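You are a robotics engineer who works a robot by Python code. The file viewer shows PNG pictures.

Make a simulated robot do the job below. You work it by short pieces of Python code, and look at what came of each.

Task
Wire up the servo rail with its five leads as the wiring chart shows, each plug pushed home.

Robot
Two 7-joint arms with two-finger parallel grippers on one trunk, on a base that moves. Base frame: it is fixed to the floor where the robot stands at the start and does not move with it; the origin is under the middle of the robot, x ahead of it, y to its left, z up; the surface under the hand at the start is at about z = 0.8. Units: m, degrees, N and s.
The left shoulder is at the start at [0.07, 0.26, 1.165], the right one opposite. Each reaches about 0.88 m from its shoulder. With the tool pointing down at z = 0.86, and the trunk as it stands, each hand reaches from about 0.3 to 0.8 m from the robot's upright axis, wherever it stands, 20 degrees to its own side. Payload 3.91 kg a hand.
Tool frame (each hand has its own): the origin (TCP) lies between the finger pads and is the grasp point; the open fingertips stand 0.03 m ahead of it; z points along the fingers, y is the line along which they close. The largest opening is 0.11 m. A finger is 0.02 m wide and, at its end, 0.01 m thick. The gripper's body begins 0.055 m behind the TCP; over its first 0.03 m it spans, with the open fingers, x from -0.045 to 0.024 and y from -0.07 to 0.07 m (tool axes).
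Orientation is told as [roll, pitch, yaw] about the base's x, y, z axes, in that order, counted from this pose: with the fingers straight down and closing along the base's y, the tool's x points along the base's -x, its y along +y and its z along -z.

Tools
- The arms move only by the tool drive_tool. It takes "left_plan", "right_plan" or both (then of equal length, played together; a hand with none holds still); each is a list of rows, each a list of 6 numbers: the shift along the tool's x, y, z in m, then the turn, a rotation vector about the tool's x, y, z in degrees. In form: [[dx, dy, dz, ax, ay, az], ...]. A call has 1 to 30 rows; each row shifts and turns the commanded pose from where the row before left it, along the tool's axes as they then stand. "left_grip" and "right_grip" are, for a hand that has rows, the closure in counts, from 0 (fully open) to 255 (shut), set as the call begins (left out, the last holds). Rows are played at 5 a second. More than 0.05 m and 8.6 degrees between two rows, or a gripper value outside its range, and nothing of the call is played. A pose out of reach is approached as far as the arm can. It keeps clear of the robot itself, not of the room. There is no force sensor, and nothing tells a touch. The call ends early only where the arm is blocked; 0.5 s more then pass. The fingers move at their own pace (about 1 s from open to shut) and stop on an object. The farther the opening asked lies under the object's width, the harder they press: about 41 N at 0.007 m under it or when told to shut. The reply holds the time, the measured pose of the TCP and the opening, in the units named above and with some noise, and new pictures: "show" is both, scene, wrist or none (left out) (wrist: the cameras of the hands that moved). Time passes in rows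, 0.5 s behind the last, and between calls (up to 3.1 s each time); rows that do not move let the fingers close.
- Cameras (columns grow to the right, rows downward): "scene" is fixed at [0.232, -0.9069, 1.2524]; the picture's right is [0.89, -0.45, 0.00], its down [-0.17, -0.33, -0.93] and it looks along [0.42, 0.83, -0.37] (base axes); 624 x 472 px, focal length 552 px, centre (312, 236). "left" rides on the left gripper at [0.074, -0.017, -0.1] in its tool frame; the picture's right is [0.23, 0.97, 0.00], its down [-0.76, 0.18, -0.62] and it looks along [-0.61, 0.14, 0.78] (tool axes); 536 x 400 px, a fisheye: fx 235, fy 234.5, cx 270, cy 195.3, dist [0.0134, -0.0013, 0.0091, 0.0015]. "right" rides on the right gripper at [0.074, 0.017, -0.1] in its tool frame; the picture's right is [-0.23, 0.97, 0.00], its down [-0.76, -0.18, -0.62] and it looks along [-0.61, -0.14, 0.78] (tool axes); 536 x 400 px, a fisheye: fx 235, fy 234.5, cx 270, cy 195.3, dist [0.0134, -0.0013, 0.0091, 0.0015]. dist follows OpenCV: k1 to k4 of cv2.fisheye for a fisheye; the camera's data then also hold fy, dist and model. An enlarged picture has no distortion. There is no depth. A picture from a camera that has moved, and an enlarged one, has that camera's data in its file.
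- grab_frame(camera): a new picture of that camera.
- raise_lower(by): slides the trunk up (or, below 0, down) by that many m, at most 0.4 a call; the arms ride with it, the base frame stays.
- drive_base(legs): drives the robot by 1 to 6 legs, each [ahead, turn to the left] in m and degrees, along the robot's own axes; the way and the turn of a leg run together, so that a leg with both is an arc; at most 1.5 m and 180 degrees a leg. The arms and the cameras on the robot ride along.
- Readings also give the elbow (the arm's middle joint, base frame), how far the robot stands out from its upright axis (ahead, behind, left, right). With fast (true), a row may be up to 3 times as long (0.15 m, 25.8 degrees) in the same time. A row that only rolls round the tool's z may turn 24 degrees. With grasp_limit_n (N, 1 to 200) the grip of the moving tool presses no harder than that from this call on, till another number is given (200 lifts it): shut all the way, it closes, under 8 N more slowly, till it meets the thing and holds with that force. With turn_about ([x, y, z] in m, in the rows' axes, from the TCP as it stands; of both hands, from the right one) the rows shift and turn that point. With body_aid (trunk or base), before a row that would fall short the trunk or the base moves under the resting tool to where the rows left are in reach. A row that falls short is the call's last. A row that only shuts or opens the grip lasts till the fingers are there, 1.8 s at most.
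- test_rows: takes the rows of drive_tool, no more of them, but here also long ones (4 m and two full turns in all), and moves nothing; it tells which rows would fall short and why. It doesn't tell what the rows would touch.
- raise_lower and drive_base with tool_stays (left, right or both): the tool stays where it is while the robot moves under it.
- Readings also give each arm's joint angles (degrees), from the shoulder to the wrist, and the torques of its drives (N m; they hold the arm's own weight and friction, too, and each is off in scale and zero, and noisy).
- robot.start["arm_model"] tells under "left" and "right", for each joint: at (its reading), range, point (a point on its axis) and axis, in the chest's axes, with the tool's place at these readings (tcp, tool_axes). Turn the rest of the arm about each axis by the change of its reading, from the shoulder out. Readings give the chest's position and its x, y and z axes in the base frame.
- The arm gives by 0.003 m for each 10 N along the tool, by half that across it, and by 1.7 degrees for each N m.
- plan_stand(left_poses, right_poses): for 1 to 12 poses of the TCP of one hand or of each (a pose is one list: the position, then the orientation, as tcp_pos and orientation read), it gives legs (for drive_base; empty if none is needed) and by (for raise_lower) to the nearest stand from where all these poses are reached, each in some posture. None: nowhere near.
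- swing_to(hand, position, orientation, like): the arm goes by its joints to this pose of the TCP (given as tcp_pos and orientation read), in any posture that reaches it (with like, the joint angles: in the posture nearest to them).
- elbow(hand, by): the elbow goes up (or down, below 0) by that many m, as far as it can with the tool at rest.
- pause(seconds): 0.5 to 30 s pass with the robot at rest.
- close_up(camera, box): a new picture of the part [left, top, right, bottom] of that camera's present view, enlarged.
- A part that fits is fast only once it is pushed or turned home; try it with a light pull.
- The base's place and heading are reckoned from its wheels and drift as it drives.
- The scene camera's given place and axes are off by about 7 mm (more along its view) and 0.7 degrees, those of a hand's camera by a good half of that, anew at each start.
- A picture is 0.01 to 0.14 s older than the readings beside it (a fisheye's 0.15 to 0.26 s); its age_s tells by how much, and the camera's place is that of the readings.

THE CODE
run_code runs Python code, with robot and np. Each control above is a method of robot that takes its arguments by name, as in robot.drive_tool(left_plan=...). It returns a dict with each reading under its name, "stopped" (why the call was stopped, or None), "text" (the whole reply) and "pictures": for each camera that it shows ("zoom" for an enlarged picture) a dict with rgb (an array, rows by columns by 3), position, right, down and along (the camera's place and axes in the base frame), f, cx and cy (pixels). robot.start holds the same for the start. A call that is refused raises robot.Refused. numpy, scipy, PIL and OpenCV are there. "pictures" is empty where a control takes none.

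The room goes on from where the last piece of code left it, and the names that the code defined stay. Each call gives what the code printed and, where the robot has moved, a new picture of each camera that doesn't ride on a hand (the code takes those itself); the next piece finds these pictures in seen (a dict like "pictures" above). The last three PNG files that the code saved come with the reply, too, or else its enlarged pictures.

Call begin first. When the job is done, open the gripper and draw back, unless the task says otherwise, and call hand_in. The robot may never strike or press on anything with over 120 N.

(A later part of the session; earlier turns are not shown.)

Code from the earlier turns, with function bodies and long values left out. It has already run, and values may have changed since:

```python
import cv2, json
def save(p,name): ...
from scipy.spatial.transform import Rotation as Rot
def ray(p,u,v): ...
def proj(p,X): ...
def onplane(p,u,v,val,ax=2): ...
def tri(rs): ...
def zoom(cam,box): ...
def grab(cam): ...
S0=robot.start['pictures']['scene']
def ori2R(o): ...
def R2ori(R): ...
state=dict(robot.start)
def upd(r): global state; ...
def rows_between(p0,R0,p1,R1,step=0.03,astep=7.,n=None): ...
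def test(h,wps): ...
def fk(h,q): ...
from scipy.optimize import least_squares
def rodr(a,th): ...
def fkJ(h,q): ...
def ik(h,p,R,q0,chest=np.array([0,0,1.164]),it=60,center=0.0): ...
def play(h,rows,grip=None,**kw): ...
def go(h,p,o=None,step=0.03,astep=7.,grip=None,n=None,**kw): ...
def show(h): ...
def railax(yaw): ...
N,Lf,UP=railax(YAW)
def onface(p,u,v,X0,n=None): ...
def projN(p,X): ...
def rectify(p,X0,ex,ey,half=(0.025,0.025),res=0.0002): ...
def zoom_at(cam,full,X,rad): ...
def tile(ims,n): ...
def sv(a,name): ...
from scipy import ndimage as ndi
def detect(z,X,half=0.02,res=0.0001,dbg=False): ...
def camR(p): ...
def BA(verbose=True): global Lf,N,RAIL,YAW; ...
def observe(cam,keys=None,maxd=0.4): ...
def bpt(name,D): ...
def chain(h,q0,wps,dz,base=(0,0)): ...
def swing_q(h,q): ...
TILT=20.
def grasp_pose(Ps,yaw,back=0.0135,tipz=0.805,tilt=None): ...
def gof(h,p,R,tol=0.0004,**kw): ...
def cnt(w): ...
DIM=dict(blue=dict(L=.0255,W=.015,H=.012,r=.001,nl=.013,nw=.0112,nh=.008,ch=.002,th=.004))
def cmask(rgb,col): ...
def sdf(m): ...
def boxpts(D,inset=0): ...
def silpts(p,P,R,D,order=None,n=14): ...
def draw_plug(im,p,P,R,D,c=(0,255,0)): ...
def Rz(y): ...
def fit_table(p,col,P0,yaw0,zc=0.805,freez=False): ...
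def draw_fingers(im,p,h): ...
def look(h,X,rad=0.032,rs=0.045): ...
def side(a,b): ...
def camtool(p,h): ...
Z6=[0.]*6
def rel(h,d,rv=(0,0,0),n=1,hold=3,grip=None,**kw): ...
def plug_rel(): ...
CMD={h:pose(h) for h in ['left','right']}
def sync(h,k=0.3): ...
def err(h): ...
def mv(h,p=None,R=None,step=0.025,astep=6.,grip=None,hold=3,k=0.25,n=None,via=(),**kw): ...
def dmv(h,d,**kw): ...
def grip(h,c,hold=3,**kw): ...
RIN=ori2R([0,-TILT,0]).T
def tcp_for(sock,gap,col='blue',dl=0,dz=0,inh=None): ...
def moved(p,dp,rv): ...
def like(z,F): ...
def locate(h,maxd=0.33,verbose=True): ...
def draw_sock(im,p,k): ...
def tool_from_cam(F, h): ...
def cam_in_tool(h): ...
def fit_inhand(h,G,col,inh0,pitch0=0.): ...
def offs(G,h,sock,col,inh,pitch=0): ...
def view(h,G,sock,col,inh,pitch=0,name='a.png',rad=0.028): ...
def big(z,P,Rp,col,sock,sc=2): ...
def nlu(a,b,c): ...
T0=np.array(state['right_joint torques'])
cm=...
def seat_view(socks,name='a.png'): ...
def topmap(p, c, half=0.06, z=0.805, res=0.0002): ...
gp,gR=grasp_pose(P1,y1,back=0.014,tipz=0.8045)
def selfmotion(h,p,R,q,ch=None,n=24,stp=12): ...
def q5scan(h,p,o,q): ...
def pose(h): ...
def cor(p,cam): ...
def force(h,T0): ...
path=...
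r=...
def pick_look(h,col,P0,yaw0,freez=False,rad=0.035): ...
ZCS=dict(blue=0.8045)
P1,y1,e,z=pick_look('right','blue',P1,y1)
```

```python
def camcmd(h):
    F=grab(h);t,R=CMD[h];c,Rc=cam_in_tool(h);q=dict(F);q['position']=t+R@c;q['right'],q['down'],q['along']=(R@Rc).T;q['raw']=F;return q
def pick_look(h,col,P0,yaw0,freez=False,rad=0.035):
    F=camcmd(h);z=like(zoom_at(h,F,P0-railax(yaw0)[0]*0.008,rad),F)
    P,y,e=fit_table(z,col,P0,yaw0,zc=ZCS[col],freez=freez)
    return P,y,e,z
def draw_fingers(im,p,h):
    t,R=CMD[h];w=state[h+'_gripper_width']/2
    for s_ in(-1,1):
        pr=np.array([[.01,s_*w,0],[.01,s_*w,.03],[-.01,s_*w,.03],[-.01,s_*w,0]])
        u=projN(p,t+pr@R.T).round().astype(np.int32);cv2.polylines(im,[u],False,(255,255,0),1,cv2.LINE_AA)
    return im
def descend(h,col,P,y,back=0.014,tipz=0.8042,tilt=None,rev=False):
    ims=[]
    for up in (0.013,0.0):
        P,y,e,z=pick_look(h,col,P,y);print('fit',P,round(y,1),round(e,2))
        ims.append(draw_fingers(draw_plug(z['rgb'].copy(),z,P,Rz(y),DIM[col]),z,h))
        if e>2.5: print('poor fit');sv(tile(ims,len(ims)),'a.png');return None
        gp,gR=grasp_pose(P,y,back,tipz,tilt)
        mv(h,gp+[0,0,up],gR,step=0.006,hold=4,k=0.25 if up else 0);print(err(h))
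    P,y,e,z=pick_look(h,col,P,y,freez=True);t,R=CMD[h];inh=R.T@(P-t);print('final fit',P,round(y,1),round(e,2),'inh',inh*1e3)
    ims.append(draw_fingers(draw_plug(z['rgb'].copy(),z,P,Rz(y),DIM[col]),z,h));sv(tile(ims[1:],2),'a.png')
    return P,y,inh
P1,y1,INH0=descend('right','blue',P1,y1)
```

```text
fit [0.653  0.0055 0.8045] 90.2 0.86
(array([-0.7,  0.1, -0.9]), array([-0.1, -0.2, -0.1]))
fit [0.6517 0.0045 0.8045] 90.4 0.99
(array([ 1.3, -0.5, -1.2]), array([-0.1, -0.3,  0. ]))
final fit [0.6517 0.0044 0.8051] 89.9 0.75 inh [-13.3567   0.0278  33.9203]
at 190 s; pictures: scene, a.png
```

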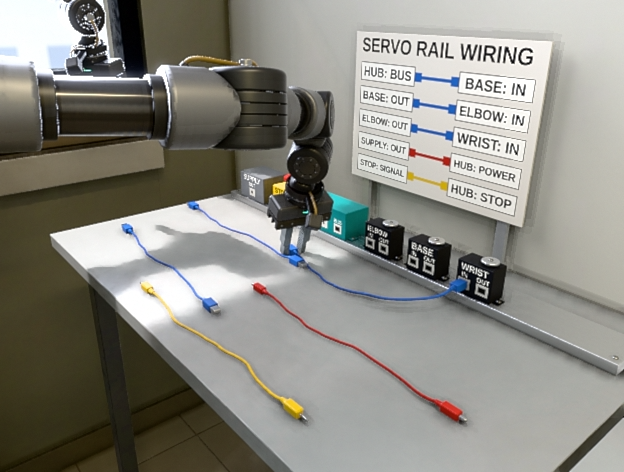

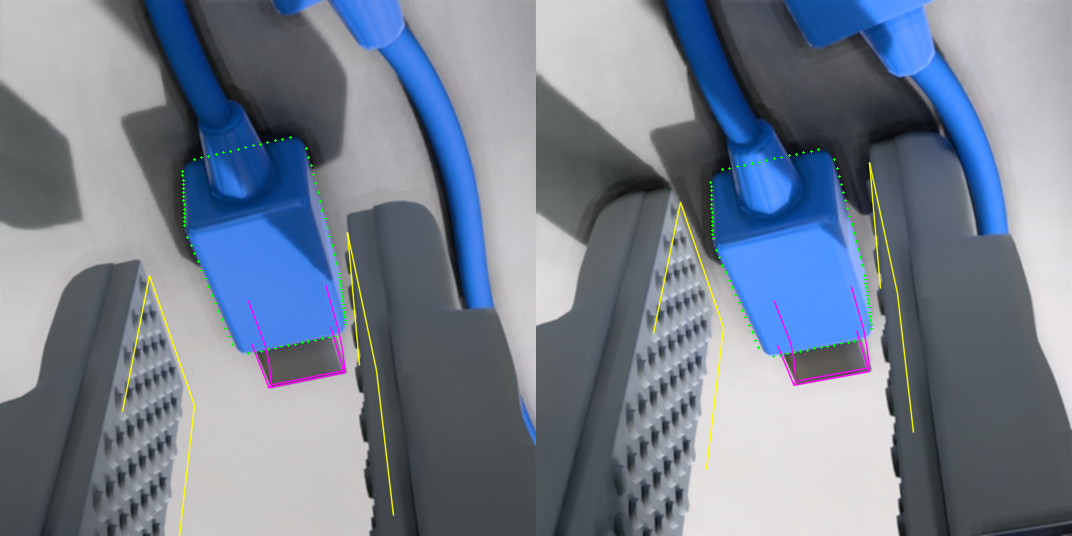

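```python
def tool_from_cam(F,h):
    c2,Rc2=cam_in_tool(h);Rt=camR(F)@Rc2.T;return F['position']-Rt@c2,Rt
def colness(rgb,col):
    f=rgb.astype(float);r,g,b=f[...,0],f[...,1],f[...,2]
    return {'blue':b-r,'red':r-g,'yellow':g-b}[col]
def fit_inhand(h,G,col,inh0,pitch0=0.):
    D=DIM[col];t,R=tool_from_cam(G,h)
    z=like(zoom_at(h,G,t+R@(inh0+RIN[:,0]*-0.005),0.03),G)
    C=ndi.gaussian_filter(colness(z['rgb'],col),1.2);sg=1 if h=='right' else -1
    w=state[h+'_gripper_width']/2-0.0003
    poly=cv2.convexHull(projN(z,t+np.array([[.0105,sg*w,.031],[-.0105,sg*w,.031],[-.0105,sg*w,-.03],[.0105,sg*w,-.03],[.0105,sg*.03,-.03],[.0105,sg*.03,.031],[-.0105,sg*.03,.031]])@R.T).astype(np.float32))
    vd=inh0-cam_in_tool(h)[0];vd/=np.linalg.norm(vd)
    def PR(x): return t+R@(inh0+x[:3]),R@RIN@Rot.from_euler('y',x[3],degrees=True).as_matrix()
    x=np.array([0,0,0,pitch0])
    for rng_,sc in((16,4),(8,1.5),(5,1)):
        uv,order=silpts(z,*PR(x),D);n=14
        e=np.repeat(np.array([uv[i+n-1]-uv[i] for i in range(0,len(uv),n)]),n,0);nn=np.c_[e[:,1],-e[:,0]];nn/=np.linalg.norm(nn,axis=1)[:,None]
        ss=np.arange(-rng_,rng_+.1,0.25);pp=uv[:,None]+ss[None,:,None]*nn[:,None]
        g=-np.gradient(ndi.map_coordinates(C,[pp[...,1],pp[...,0]],order=1,mode='nearest'),axis=1)*4
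        j=g.argmax(1);tg=pp[np.arange(len(uv)),j];gm=g.max(1)
        ok=np.array([cv2.pointPolygonTest(poly,(float(u[0]),float(u[1])),True)<-8 for u in uv])&(gm>0.25*np.percentile(gm,80))&(j>0)&(j<len(ss)-1)
        def res(x):
            u,_=silpts(z,*PR(x),D,order)
            return np.r_[((u-tg)*nn).sum(1)[ok],np.repeat([(x[:3]@vd)/0.0004,(x[3]-pitch0)/1.5,(inh0[1]+x[1]-YC[h])/0.001],9)]
        s=least_squares(res,x,x_scale=[.001,.001,.001,1],loss='cauchy',f_scale=sc);x=s.x
    print('inhand',((inh0+x[:3])*1e3).round(2),'shift',(x[:3]*1e3).round(2),'depth',round(x[:3]@vd*1e3,2),'pitch',round(x[3],1),'med',np.median(np.abs(s.fun[:-27])).round(2),ok.sum())
    return inh0+x[:3],x[3],z
YC=dict(right=-0.0003,left=0.0)
def prior(h,inh,bias=0.0011):
    vd=inh-cam_in_tool(h)[0];vd/=np.linalg.norm(vd);q=inh-vd*bias;q[1]=YC[h];return q
grip('right',255,hold=5);show('right')
dmv('right',[0,0,0.045],step=0.008,k=0,hold=0)
INH=prior('right',INH0)
p,R=tcp_for('eout',0.02)
mv('right',p,R,via=[(p-N*0.03+[0,0,0.025],R)],step=0.012,astep=5,hold=4);show('right');print(err('right'))
G=locate('right');INH,PIT,z=fit_inhand('right',G,'blue',INH);d,e=view('right',G,'eout','blue',INH,PIT);save(G,'b.png')
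```

```text
right [ 0.6534 -0.02    0.8311] [-0.3, -19.8, 90.5] w 0.0149 q [86.1, 11.5, -100.1, 58.3, -62.5, 14.1, 54.8] t 191.1
right [ 0.7226 -0.1497  0.86  ] [0.0, -20.2, 12.7] w 0.0149 q [86.4, 22.5, -92.9, 64.4, -67.9, -12.3, 122.8] t 197.7
(array([ 2. ,  0.9, -1.3]), array([ 0. , -0.1,  0.1]))
locate ['pw', 'hs', 'bus', 'bin', 'bout'] shift NLU [0.4 0.  0.7] rot [ 0.01 -0.01  0.04] rms 0.08
inhand [-12.6    0.55  33.32] shift [0.17 0.85 0.32] depth 0.07 pitch 2.2 med 1.28 43
tip-socket NLU mm [-18.75   1.38  -1.31] rpy [0.1 2.1 0.3]
at 198 s; pictures: scene, a.png, b.png
```

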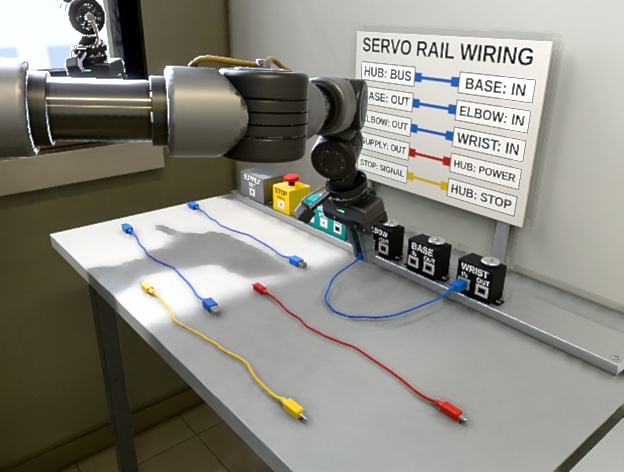

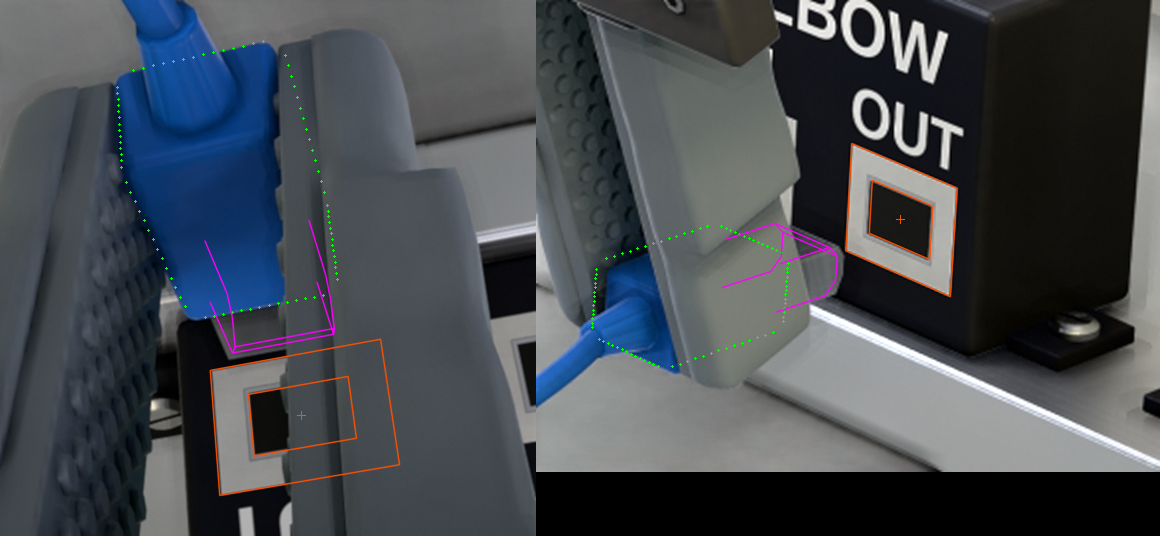

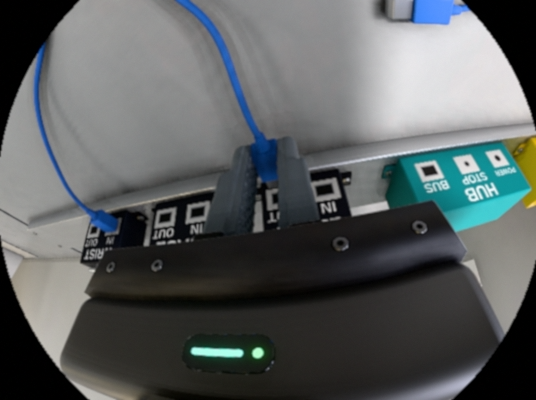

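```python
import inspect
def fit_inhand(h,G,col,inh0,pitch0=0.):
    D=DIM[col];t,R=tool_from_cam(G,h)
    z=like(zoom_at(h,G,t+R@(inh0+RIN[:,0]*-0.005),0.03),G)
    C=ndi.gaussian_filter(colness(z['rgb'],col),1.2)
    vd=inh0-cam_in_tool(h)[0];vd/=np.linalg.norm(vd);ud=np.cross(vd,[0,1,0]);ud/=np.linalg.norm(ud)
    Rp=R@RIN@Rot.from_euler('y',pitch0,degrees=True).as_matrix();sg=1 if h=='right' else -1
    ss=np.arange(-0.003,0.00301,0.00002);r=D['r']*(1-.707);out=[]
    for pts_,sgn in (([[-r,-sg*yy,D['H']/2-r] for yy in np.linspace(0.001,D['W']/2-0.002,12)],1),([[-D['L']+r,yy,-D['H']/2+r] for yy in (-0.0065,-0.006,-0.0055,0.0055,0.006,0.0065)],-1)):
        X=t+R@inh0+np.array(pts_)@Rp.T;u=R@ud
        if u[2]<0: u=-u;ud=-ud
        pp=projN(z,X[:,None]+ss[None,:,None]*u)
        g=-sgn*np.gradient(ndi.map_coordinates(C,[pp[...,1],pp[...,0]],order=1,mode='nearest'),axis=1)
        out.append(ss[np.median(g,0).argmax()])
    inh=inh0+ud*np.mean(out)
    print('inhand',(inh*1e3).round(2),'front,back edge shift',(np.array(out)*1e3).round(2))
    return inh,pitch0,z
INH,PIT,z=fit_inhand('right',G,'blue',prior('right',INH0));d,e=view('right',G,'eout','blue',INH,PIT)
```

```text
inhand [-12.86  -0.3   32.94] front,back edge shift [-0.18  0.4 ]
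tip-socket NLU mm [-18.63   0.53  -0.38] rpy [ 0.1 -0.1  0.3]
at 198 s; pictures: a.png
```

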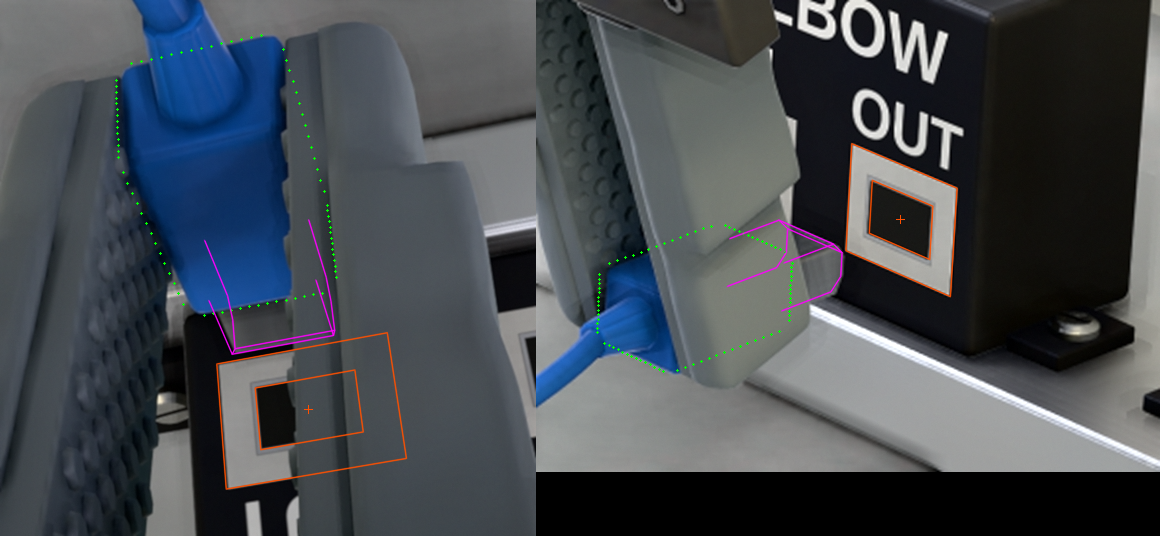

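```python
def meas(h,sock,col):
    G=locate(h,verbose=False);d,e,P,Rp=offs(G,h,sock,col,INH,PIT);return G,d,e
def approach(h,sock,col,gap=0.003):
    G,d,e=meas(h,sock,col)
    for i in range(4):
        mv(h,CMD[h][0]+nlu(-gap-d[0],-d[1],-d[2]),step=0.005,k=0,hold=4)
        G,d,e=meas(h,sock,col);print('tip',(d*1e3).round(2),e.round(1))
        if abs(d[1])<0.0003 and abs(d[2])<0.0004: break
    return G,d,e
def push(h,sock,col,d,fmax=19):
    global T0,cm
    T0=np.array(state[h+'_joint torques']);cm=d[0];nl=DIM[col]['nl'];last=d[0]
    for i in range(12):
        stp=0.005 if i==0 else (0.003 if cm<nl+0.001 else 0.002)
        p0,R0=CMD[h];play(h,rows_between(p0,R0,p0+N*stp,R0,0.0012)+[Z6]*3);CMD[h]=(p0+N*stp,R0);cm+=stp
        G,d,e=meas(h,sock,col);f=force(h,T0)
        print('cmd',round(cm*1e3,1),'tip',(d*1e3).round(1),e.round(1),'F',f)
        if d[0]<0.003 and cm-d[0]>0.004: print('NOT ENTERING');return False,G,d
        if cm-d[0]>0.0072 or f[0]>fmax+6: break
    return d[0]>nl-0.001,G,d
G,d,e=approach('right','eout','blue')
ok,G,d=push('right','eout','blue',d);print(ok)
d,e=view('right',G,'eout','blue',INH,PIT)
```

```text
tip [-3.91  0.11  0.01] [ 0.2 -0.2  0.3]
cmd 1.1 tip [0.9 0.3 0.8] [ 0.2 -0.2  0.3] F [ 0.4  0.5 -1.2]
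cmd 4.1 tip [2.4 0.1 0.9] [0.1 0.1 0.3] F [ 3.6  1.  -0.1]
cmd 7.1 tip [5.1 0.1 0.9] [0.2 0.1 0.2] F [3.6 0.5 0.7]
cmd 10.1 tip [6.7 0.2 0.9] [0.2 0.1 0.3] F [ 7.9 -0.6 -1.2]
cmd 13.1 tip [7.4 0.1 0.8] [0.1 0.6 0.3] F [10.7  1.  -0.3]
cmd 16.1 tip [11.7  0.1  0.9] [0.1 0.4 0.3] F [ 9.7  0.2 -0.3]
cmd 18.1 tip [11.8  0.2  0.8] [0.2 0.6 0.3] F [13.4 -1.3 -0.4]
cmd 20.1 tip [11.8  0.2  0.9] [0.1 0.8 0.4] F [16.5 -0.6 -0.4]
True
tip-socket NLU mm [11.84  0.15  0.87] rpy [0.1 0.8 0.4]
at 210 s; pictures: scene, a.png
```

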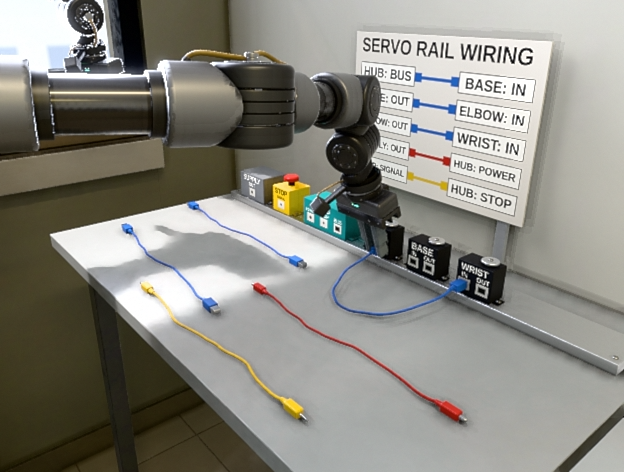

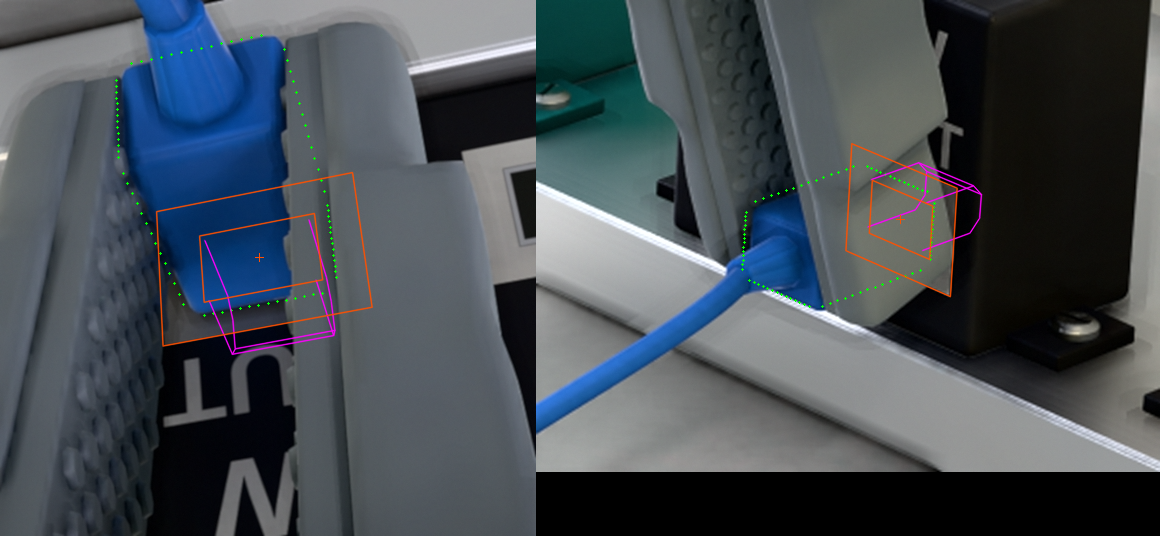

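```python
def finish(h,sock,col,d,w=0.024,pull=0.002,out=(-0.008,0,0.035)):
    global cm
    d0=d[0]
    for tgt in [d0-pull,d0+0.002]:
        p0,R0=CMD[h];stp=tgt-cm;play(h,rows_between(p0,R0,p0+N*stp,R0,0.002)+[Z6]*3);CMD[h]=(p0+N*stp,R0);cm=tgt
        G,d,e=meas(h,sock,col);print('cmd',round(cm*1e3,1),'tip',(d*1e3).round(1),e.round(1),'F',force(h,T0))
    if d[0]<d0-0.0007: print('came out a bit');return False
    grip(h,cnt(w),hold=4)
    dmv(h,nlu(*out),step=0.008,k=0.4);show(h);return True
finish('right','eout','blue',d)
seat_view([('eout','blue')])
```

```text
cmd 9.8 tip [11.7  0.2  1. ] [ 0.2 -0.5  0.2] F [-6.  -0.4  0.4]
cmd 13.8 tip [11.7  0.2  0.9] [ 0.2 -0.1  0.3] F [ 1.8 -1.2  0.9]
right [ 0.7442 -0.147   0.896 ] [0.2, -19.8, 12.8] w 0.0236 q [89.9, 18.8, -93.3, 55.7, -69.6, -7.9, 118.8] t 216.0
at 216 s; pictures: scene, a.png
```

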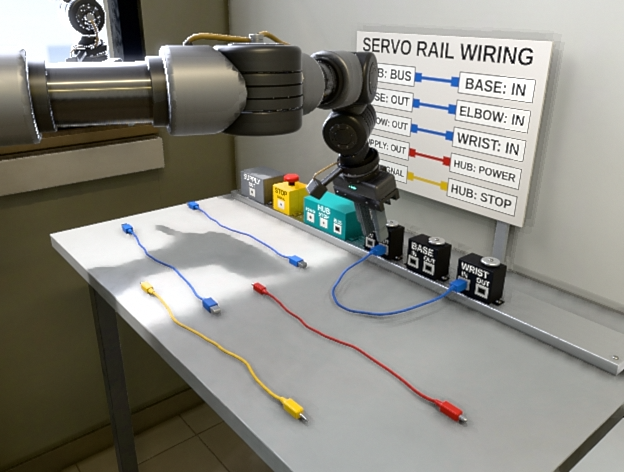

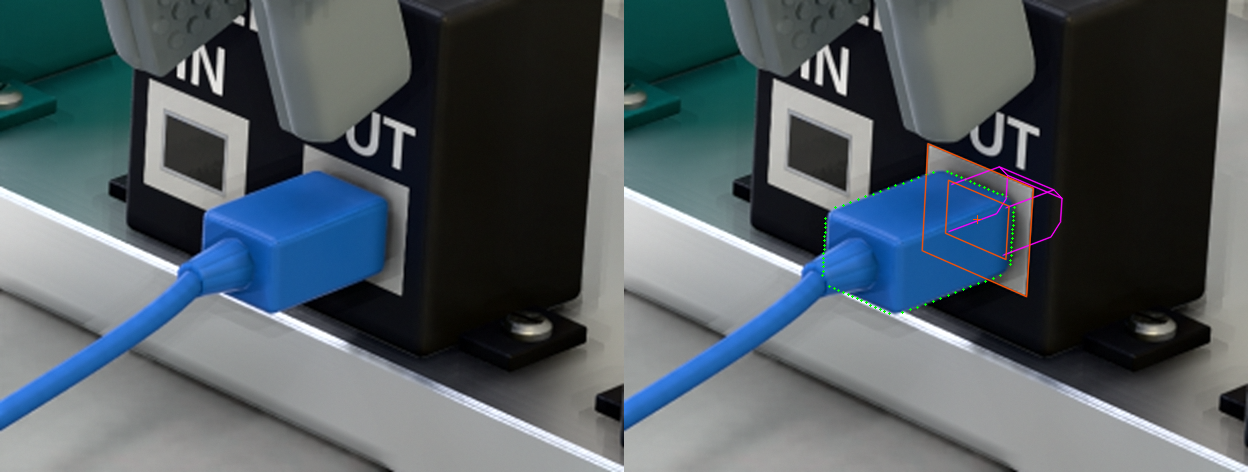

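```python
def grasp_pose(Ps,yaw,back=0.0135,tipz=0.805,tilt=None):
    tilt=TILT if tilt is None else tilt
    R=ori2R([0,0,yaw+180]) if tilt=='rev' else ori2R([0,-tilt,yaw]);a=railax(yaw)[0]
    tip=Ps-a*back;tip=np.array([tip[0],tip[1],tipz])
    return tip-R[:,2]*0.03,R
SC=cor(S0,'scene')
def scene_fit(col,uv,yaw0):
    c=onplane(SC,*uv,ZCS[col]+0.002);zs=cor(zoom_at('scene',SC,c,0.04),'scene')
    P,y,e=fit_table(zs,col,c+railax(yaw0)[0]*0.008,yaw0,zc=ZCS[col]);print('scene fit',P,round(y,1),round(e,2))
    return P,y,draw_plug(zs['rgb'].copy(),zs,P,Rz(y),DIM[col])
P1,y1,im=scene_fit('blue',(296,261),-77)
gp,gR=grasp_pose(P1,y1,0.013,0.8015,'rev')
mid=np.array([0.60,-0.075,0.84])
print(test('right',[([0.66,-0.1,0.92],[0,-10,60]),(gp+[0,0,0.03],R2ori(gR)),(gp,R2ori(gR)),(mid,[0,0,150]),(mid,[0,0,192])]))
mv('right',gp+[0,0,0.03],gR,via=[([0.68,-0.12,0.92],[0,-15,40])],grip=cnt(0.03),hold=4);show('right')
P1,y1,e,z=pick_look('right','blue',P1,y1);print(P1,y1,e)
sv(side(im,draw_fingers(draw_plug(z['rgb'].copy(),z,P1,Rz(y1),DIM['blue']),z,'right')),'a.png')
```

```text
scene fit [ 0.6402 -0.0705  0.8045] -78.1 1.23
every row is in reach
right [ 0.6367 -0.0572  0.8616] [0.0, 0.0, 101.9] w 0.0307 q [96.8, 5.0, -115.8, 62.1, -70.4, 17.5, 52.3] t 220.1
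[ 0.6414 -0.0708  0.8045] -77.63313171813044 2.9910957160148994
at 220 s; pictures: scene, a.png
```

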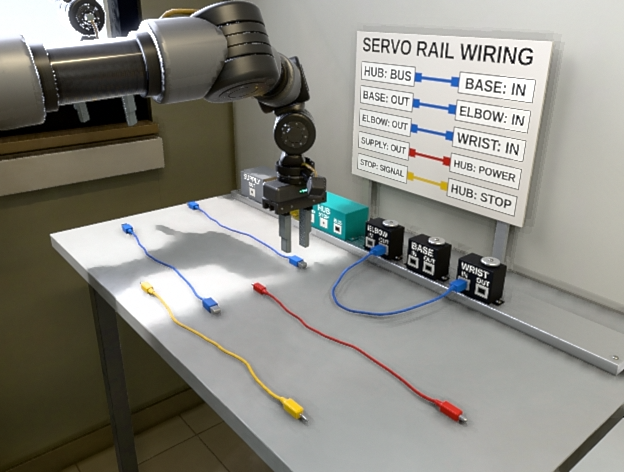

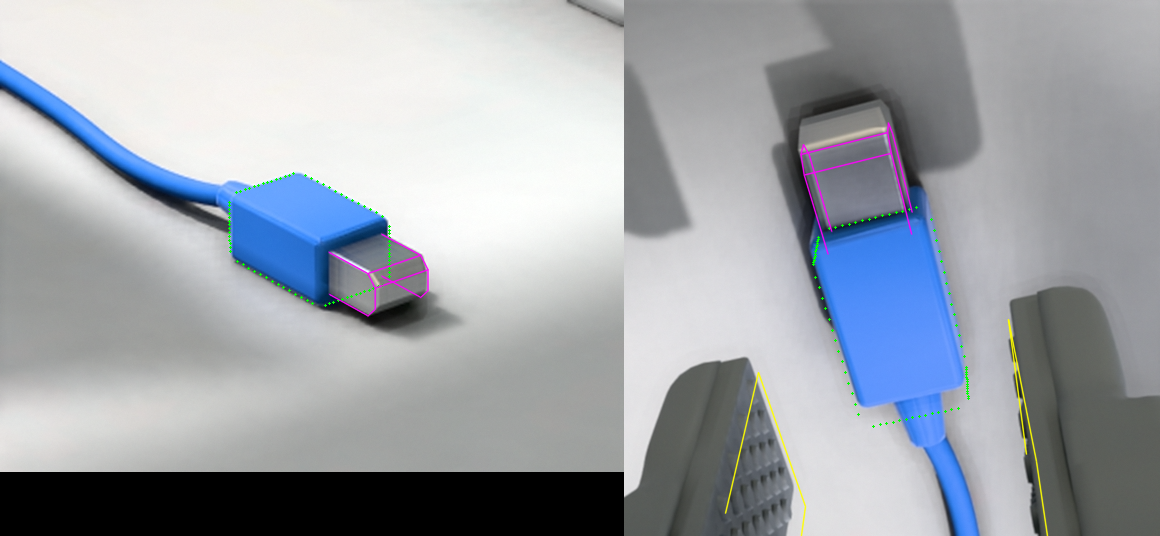

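```python
def occl(p,P,R,D):
    hs=[];w=D.get('nw',D.get('nr',0)*2)/2;hh=D.get('nh',D.get('nr',0)*2)/2
    if (p['position']-P)@R[:,0]>0:
        hs.append([[x,y*w,z*hh] for x in(0,D['nl']) for y in(-1,1) for z in(-1,1)])
    hs.append([[-D['L']-x,r*np.cos(a),r*np.sin(a)] for x,r in((0,.0045),(.02,.003)) for a in np.linspace(0,6.28,9)])
    return [cv2.convexHull(projN(p,P+np.array(h_)@R.T).astype(np.float32)) for h_ in hs]
def fit_table(p,col,P0,yaw0,zc=0.805,freez=False):
    D=DIM[col];sd=sdf(cmask(p['rgb'],col));x=np.array([P0[0],P0[1],yaw0,zc])
    for sc in(20,8,3,1.5):
        P=np.array([x[0],x[1],x[3]]);uv,order=silpts(p,P,Rz(x[2]),D);hs=occl(p,P,Rz(x[2]),D)
        ok=np.array([all(cv2.pointPolygonTest(h_,(float(u[0]),float(u[1])),True)<-3 for h_ in hs) for u in uv])
        def res(x):
            uv,_=silpts(p,np.array([x[0],x[1],x[3]]),Rz(x[2]),D,order);uv=uv[ok]
            return np.r_[ndi.map_coordinates(sd,[uv[:,1],uv[:,0]],order=1,mode='nearest'),(x[3]-zc)*(100 if freez else 3e4)*np.ones(20)]
        s=least_squares(res,x,x_scale=[.001,.001,2,.001],loss='cauchy',f_scale=sc);x=s.x
    return np.array([x[0],x[1],x[3]]),x[2],float(np.median(np.abs(s.fun[:-20])))
P1,y1,inh=descend('right','blue',P1+railax(y1)[0]*0.003,y1,back=0.013,tipz=0.8018,tilt='rev')
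```

```text
fit [ 0.642  -0.0739  0.8045] -77.8 0.83
(array([0.3, 0.6, 0.6]), array([ 0.1,  0. , -0.2]))
fit [ 0.6415 -0.074   0.8045] -77.7 0.69
(array([-0.8,  0.5,  0.7]), array([ 0.1, -0.1,  0.1]))
final fit [ 0.6415 -0.0738  0.8038] -77.6 0.6 inh [12.7755 -0.0731 27.986 ]
at 223 s; pictures: scene, a.png
```

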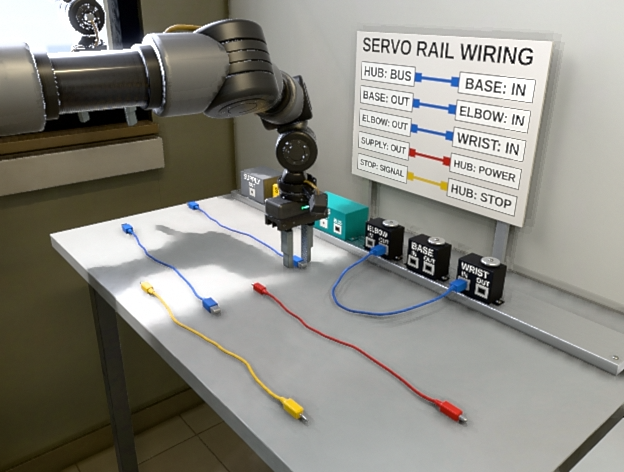

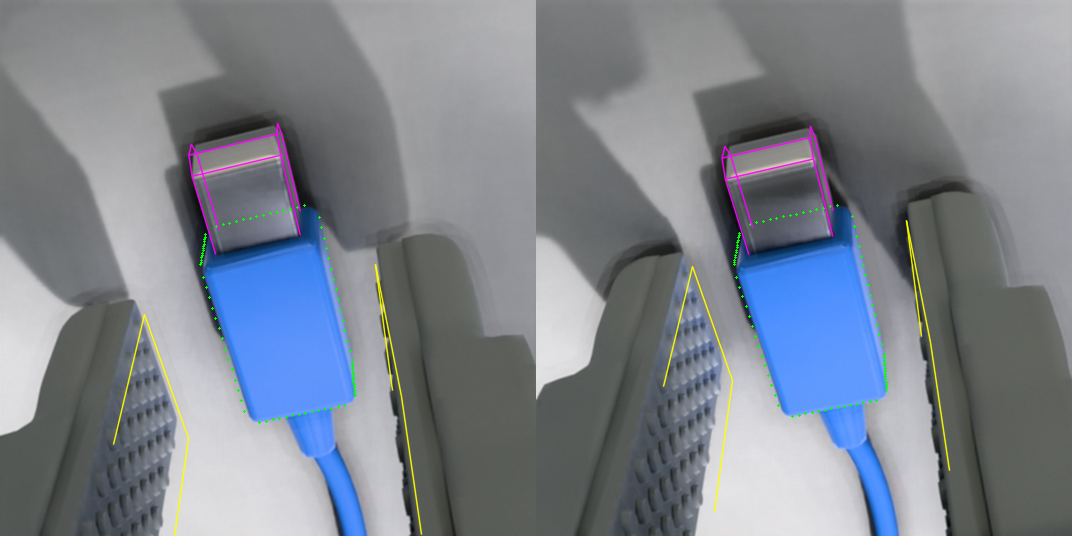

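```python
def turn_down(h,newp,newyaw,lift=0.012,w=0.03):
    grip(h,255,hold=5);show(h)
    p0,R0=CMD[h];q=np.array([newp[0],newp[1],p0[2]]);R=ori2R([0,0,newyaw+180])
    mv(h,q+[0,0,lift],R,via=[(p0+[0,0,lift],R0)],step=0.008,astep=5,k=0,hold=2)
    mv(h,q+[0,0,0.0003],R,step=0.004,k=0,hold=5);print(err(h))
    grip(h,cnt(w),hold=4)
    dmv(h,[0,0,0.035],step=0.01);show(h)
    return q+railax(newyaw)[0]*0.013
Pn=turn_down('right',CMD['right'][0]+nlu(0.0,-0.015,0),12.5)
P1,y1,e,z=pick_look('right','blue',Pn*[1,1,0]+[0,0,.8045],12.5);print(P1,y1,e)
sv(draw_fingers(draw_plug(z['rgb'].copy(),z,P1,Rz(y1),DIM['blue']),z,'right'),'a.png')
```

```text
right [ 0.638  -0.0609  0.8324] [-0.1, 0.0, 102.4] w 0.0147 q [93.8, 4.8, -116.9, 60.0, -68.4, 16.3, 50.7] t 224.9
(array([0.2, 0.1, 0.5]), array([0. , 0. , 0.1]))
right [ 0.6416 -0.0762  0.8678] [0.0, 0.0, -167.5] w 0.0304 q [101.7, 5.4, -126.8, 66.4, -60.9, 24.5, -33.4] t 234.4
[ 0.6571 -0.0833  0.8045] -19.42066271086472 0.8706517408505188
at 234 s; pictures: scene, a.png
```

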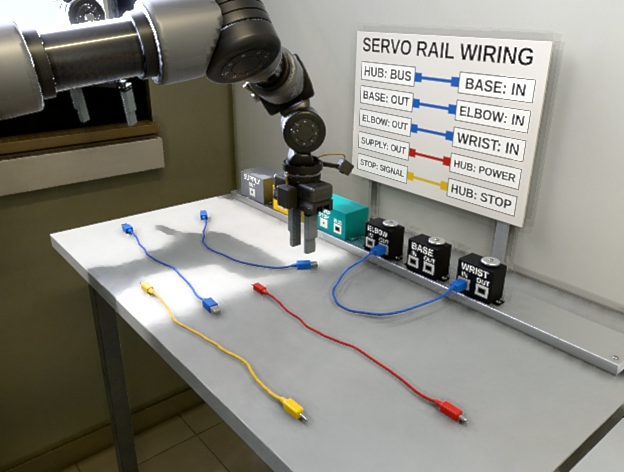

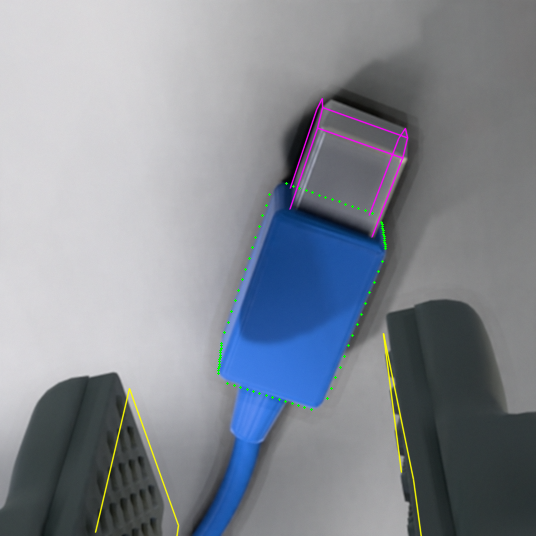

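```python
gp,gR=grasp_pose(P1,y1,0.014,0.8042)
c=CMD['right'][0]
via=[(c+[-0.01,0,0.03],[0,0,150]),(c+[-0.01,0,0.03],[0,-5,80]),(c+[-0.01,0,0.03],[0,-15,20])]
print(test('right',via+[(gp+[0,0,0.03],R2ori(gR)),(gp,R2ori(gR))]))
mv('right',gp+[0,0,0.03],gR,via=via,astep=8,hold=4);show('right')
r=descend('right','blue',P1,y1)
if r: P1,y1,INH0=r
show('right')
```

```text
right hand would fall short: row 4, 5 (row 4: joint 5, 7 at its end (1 is at the shoulder); short by 0.007 m and 8.0 degrees; another posture of the arm reaches the last pose; with body_aid the robot looks for a place from which the rows are in reach)
!! off (array([1.6, 1.1, 5.8]), array([-0. ,  1. ,  8.2]))
right [ 0.6356 -0.0738  0.8682] [-0.3, -19.0, -11.1] w 0.0304 q [87.3, 13.9, -92.3, 79.9, -84.3, -20.8, 172.1] t 241.1
fit [ 0.6475 -0.0835  0.8045] -28.9 1.09
!! ['right hand out of reach, approached as far as the arm can: row 1 (row 1: joint 5, 7 at its end (1 is at the shoulder); short by 0.004 m and 2.0 degrees)'] (array([ 8.9, -6. , 22.2]), array([ 0.2,  1.2, 17.1]))
(array([0., 0., 0.]), array([ 0., -0.,  0.]))
fit [ 0.653  -0.0835  0.8045] -21.1 0.92
!! ['right hand out of reach, approached as far as the arm can: row 1 (row 1: joint 5, 7 at its end (1 is at the shoulder); short by 0.004 m and 1.0 degrees)'] (array([ 4.3, -1.8, 32.4]), array([-0. ,  1.2,  8.8]))
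(array([0., 0., 0.]), array([-0., -0., -0.]))
final fit [ 0.6529 -0.0855  0.8033] -21.4 0.44 inh [ 1.4177 -5.5006 64.6104]
right [ 0.635  -0.0756  0.8648] [-0.4, -18.9, -12.1] w 0.0304 q [87.0, 13.6, -92.5, 79.0, -84.2, -21.0, 172.6] t 242.4
at 242 s; pictures: scene, a.png
```

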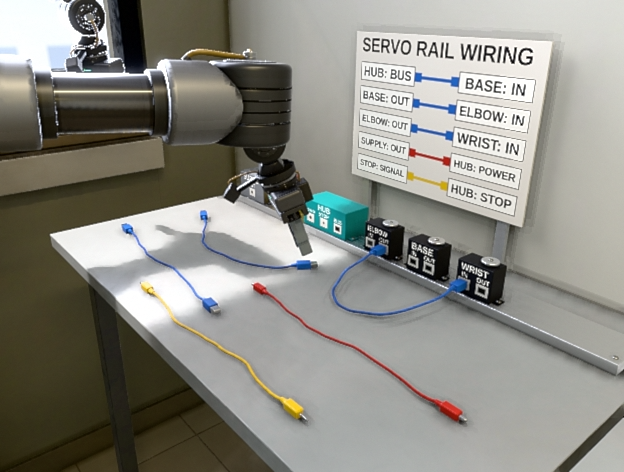

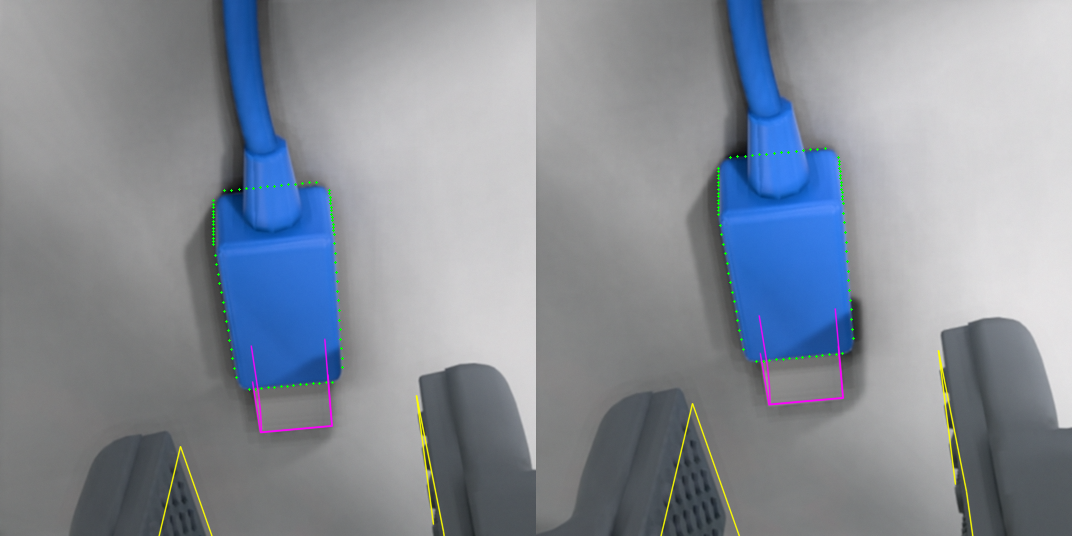

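```python
def descend(h,col,P,y,back=0.014,tipz=0.8042,tilt=None,gyaw=None):
    ims=[]
    for up in (0.014,0.0):
        P,y,e,z=pick_look(h,col,P,y);print('fit',P,round(y,1),round(e,2))
        ims.append(draw_fingers(draw_plug(z['rgb'].copy(),z,P,Rz(y),DIM[col]),z,h))
        if e>2.5: print('poor fit');sv(tile(ims,len(ims)),'a.png');return None
        yy=y if gyaw is None else gyaw;hl=DIM[col]['L']/2
        gp,gR=grasp_pose(P-railax(y)[0]*hl+railax(yy)[0]*hl,yy,back,tipz,tilt)
        mv(h,gp+[0,0,up],gR,step=0.006,hold=4,k=0.25 if up else 0);e=err(h);print(e)
        if np.linalg.norm(CMD[h][0]-gp-[0,0,up])>0.002 or np.abs(e[0]).max()>3.5 or np.abs(e[1]).max()>1.2: print('not there');return None
    P,y,e,z=pick_look(h,col,P,y,freez=True);t,R=CMD[h]
    yy=y if gyaw is None else gyaw
    inh=R.T@(P-railax(y)[0]*hl+railax(yy)[0]*hl-t);print('final fit',P,round(y,1),round(e,2),'inh',inh*1e3)
    ims.append(draw_fingers(draw_plug(z['rgb'].copy(),z,P,Rz(y),DIM[col]),z,h));sv(tile(ims[1:],2),'a.png')
    return P,y,inh
P1[2]=0.8045
gp,gR=grasp_pose(P1-railax(y1)[0]*.013+railax(-7)[0]*.013,-7,0.014,0.8042)
print(test('right',[(gp+[0,0,0.03],R2ori(gR)),(gp,R2ori(gR))]))
mv('right',gp+[0,0,0.03],gR,hold=4,k=0.5);show('right');print(err('right'))
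r=descend('right','blue',P1,y1,gyaw=-7)
if r: P1,y1,INH0=r
show('right')
```

```text
every row is in reach
right [ 0.632  -0.0796  0.8631] [0.6, -19.9, -7.1] w 0.0304 q [88.8, 16.1, -96.4, 84.4, -79.4, -20.0, 170.2] t 243.5
(array([ 1.1, -0.4,  0.4]), array([0.3, 0. , 0.1]))
fit [ 0.6532 -0.0845  0.8045] -20.5 0.51
(array([-0.1, -0.1, -0.4]), array([-0.2, -0.1,  0.1]))
fit [ 0.6536 -0.0846  0.8045] -21.1 0.71
(array([0.4, 1.1, 0.2]), array([-0.2, -0.2,  0.1]))
final fit [ 0.6531 -0.0846  0.8034] -20.6 0.83 inh [-12.3685  -0.1864  35.3732]
right [ 0.6305 -0.0774  0.8326] [-0.2, -20.2, -6.8] w 0.0304 q [88.1, 14.7, -102.2, 83.0, -74.0, -20.3, 170.2] t 246.5
at 247 s; pictures: scene, a.png
```

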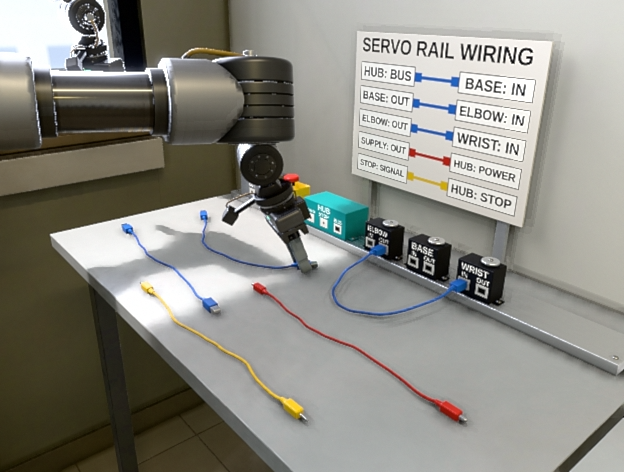

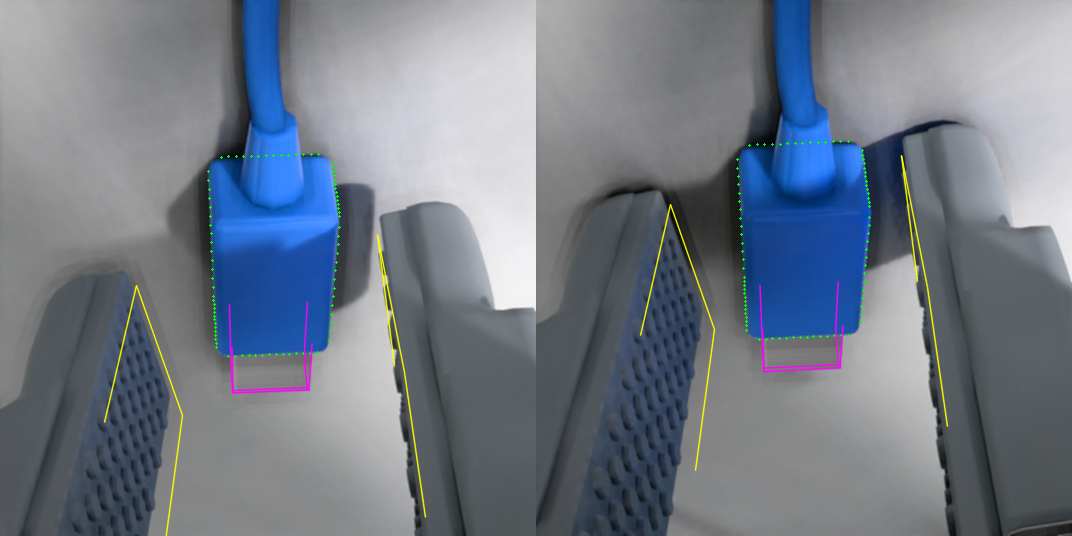

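```python
grip('right',255,hold=6);show('right')
INH=prior('right',INH0,0.0004)
p,R=tcp_for('bout',0.02)
c=CMD['right'][0]
via=[(c+[0,0,0.06],CMD['right'][1]),(p-N*0.035+[0,0,0.035],R),(p+[0,0,0.02],R)]
print(test('right',[(a,R2ori(b)) for a,b in via]+[(p,R2ori(R)),(p+N*0.042,R2ori(R))]))
mv('right',p,R,via=via,step=0.012,astep=5,hold=4);show('right');print(err('right'))
G=locate('right');INH,PIT,z=fit_inhand('right',G,'blue',INH);d,e=view('right',G,'bout','blue',INH,PIT);save(G,'b.png')
```

```text
right [ 0.6308 -0.0774  0.8326] [-0.1, -19.7, -6.9] w 0.0148 q [88.0, 14.8, -102.0, 82.6, -73.9, -19.7, 169.8] t 248.5
every row is in reach
right [ 0.743  -0.2513  0.8638] [0.0, -19.8, 12.4] w 0.0148 q [91.7, 29.7, -106.6, 61.1, -58.8, 0.0, 116.7] t 255.1
(array([ 0.5,  1.6, -0.1]), array([-0. ,  0.1, -0.1]))
locate ['bus', 'ein', 'wout'] shift NLU [-1.3 -1.3  0.1] rot [ 0.03  0.04 -0.01] rms 0.09
inhand [-12.54  -0.3   34.8 ] front,back edge shift [0.34 0.56]
tip-socket NLU mm [-18.7    0.63   1.09] rpy [0.  0.1 0. ]
at 255 s; pictures: scene, a.png, b.png
```

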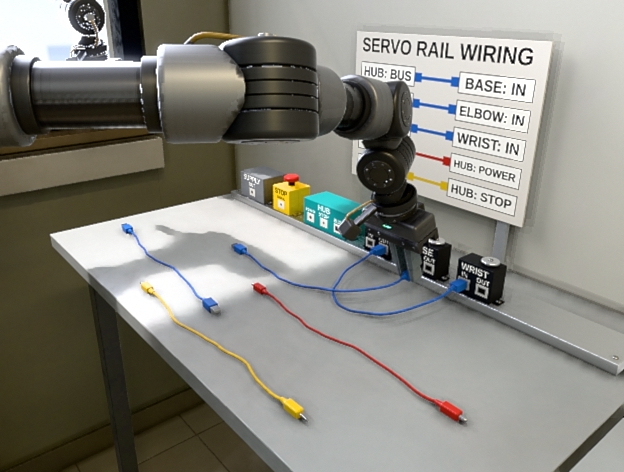

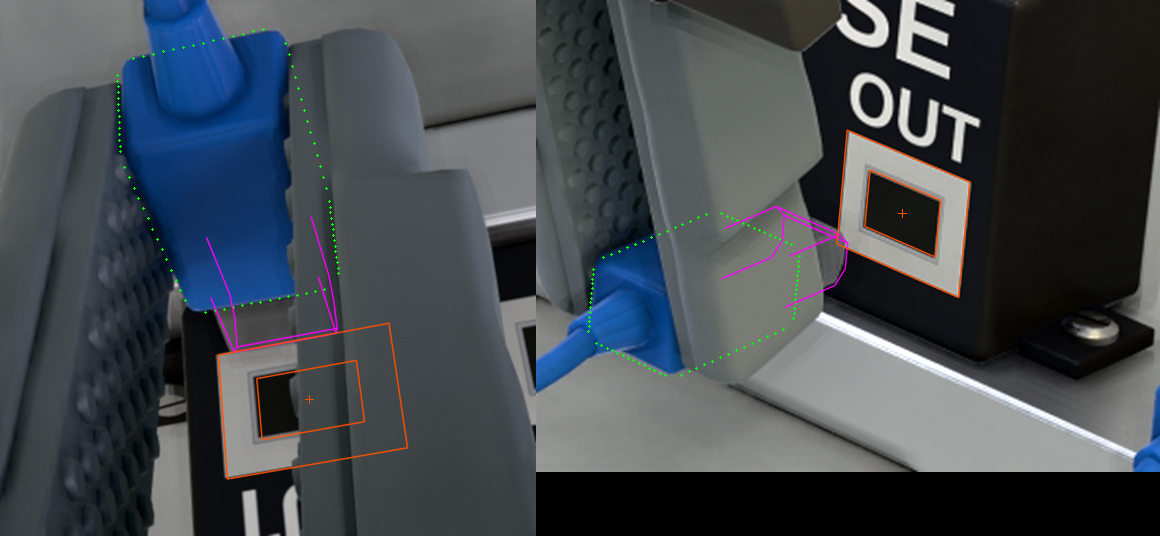

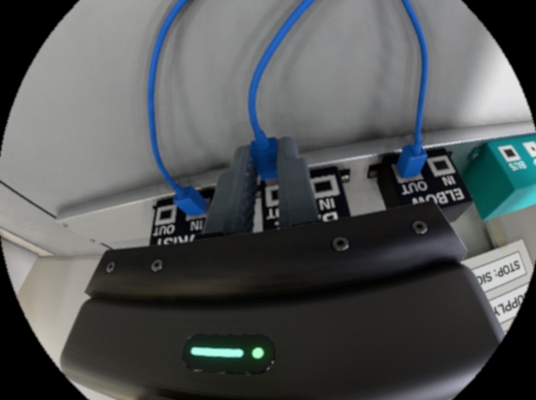

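```python
G,d,e=approach('right','bout','blue')
ok,G,d=push('right','bout','blue',d);print(ok)
d,e=view('right',G,'bout','blue',INH,PIT)
```

```text
tip [-3.36 -0.18  0.4 ] [-0.1  0.2 -0.1]
cmd 1.6 tip [ 1.1 -0.2  0.5] [-0.   0.1 -0.1] F [ 2.1  0.2 -1.9]
cmd 4.6 tip [ 3.  -0.1 -0.2] [-0.   0.4 -0.1] F [ 3.9 -0.4  1.5]
cmd 7.6 tip [ 6.  -0.2 -0.2] [0.  0.3 0. ] F [ 3.4 -0.8  2.4]
cmd 10.6 tip [ 7.1 -0.1 -0.2] [-0.   0.5 -0.1] F [ 6.9 -0.6  2.1]
cmd 13.6 tip [ 8.4 -0.1 -0.2] [-0.1  0.9 -0.1] F [10.8 -0.5  2. ]
cmd 16.6 tip [12.6 -0.  -0.1] [-0.1  0.6 -0.2] F [ 9.7 -0.7  2.2]
cmd 18.6 tip [12.9 -0.1 -0.2] [ 0.   0.9 -0.1] F [12.1 -1.4  2.2]
cmd 20.6 tip [12.9 -0.1 -0.2] [-0.   1.2  0. ] F [17.6 -2.4  2. ]
True
tip-socket NLU mm [12.88 -0.11 -0.15] rpy [-0.   1.2  0. ]
at 267 s; pictures: scene, a.png
```

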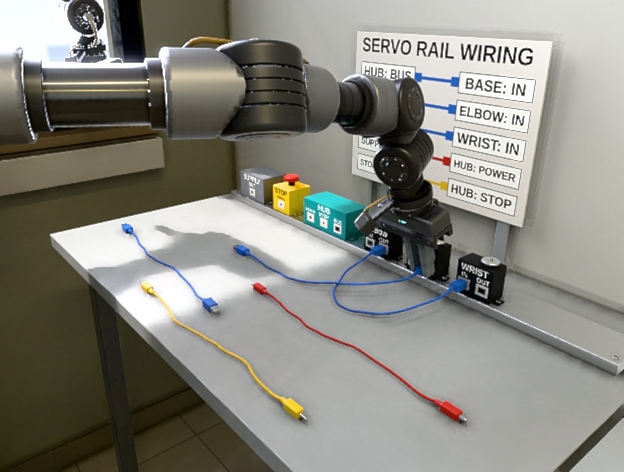

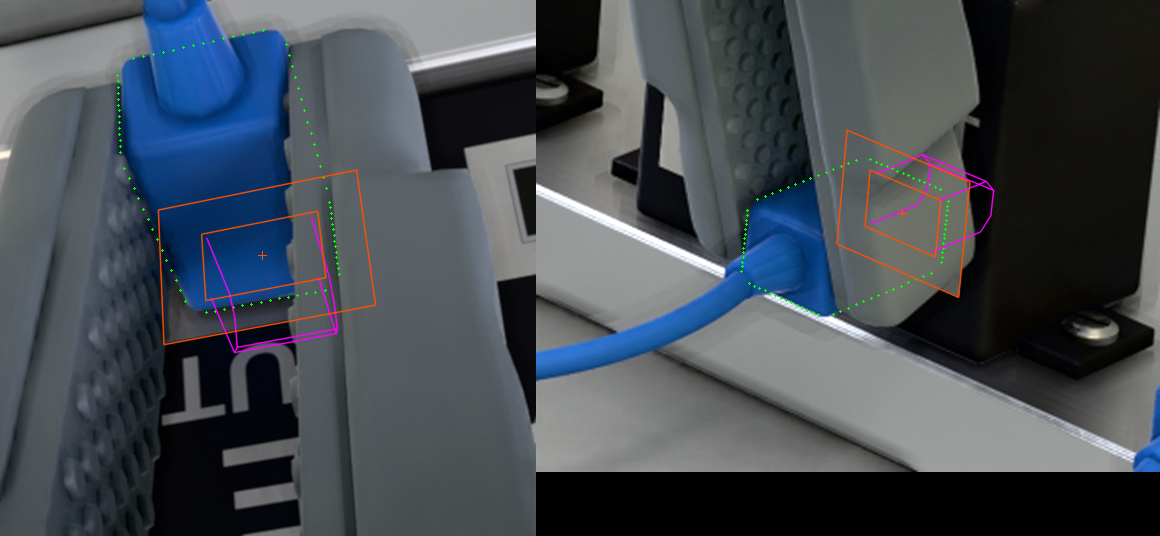

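```python
finish('right','bout','blue',d)
seat_view([('bout','blue')])
P1,y1,im=scene_fit('blue',(241,249),95);sv(im,'b.png')
```

```text
cmd 10.9 tip [12.9 -0.1 -0.1] [-0.1  0.1 -0.1] F [-3.4  0.1  2.3]
cmd 14.9 tip [12.8 -0.1 -0.1] [-0.1  0.3 -0.2] F [2.4 0.4 2.1]
right [ 0.7685 -0.247   0.8996] [-0.1, -19.7, 12.9] w 0.024 q [96.0, 24.7, -111.5, 52.2, -59.6, 8.1, 114.7] t 273.4
scene fit [0.5625 0.045  0.8045] 103.5 0.67
at 273 s; pictures: scene, a.png, b.png
```

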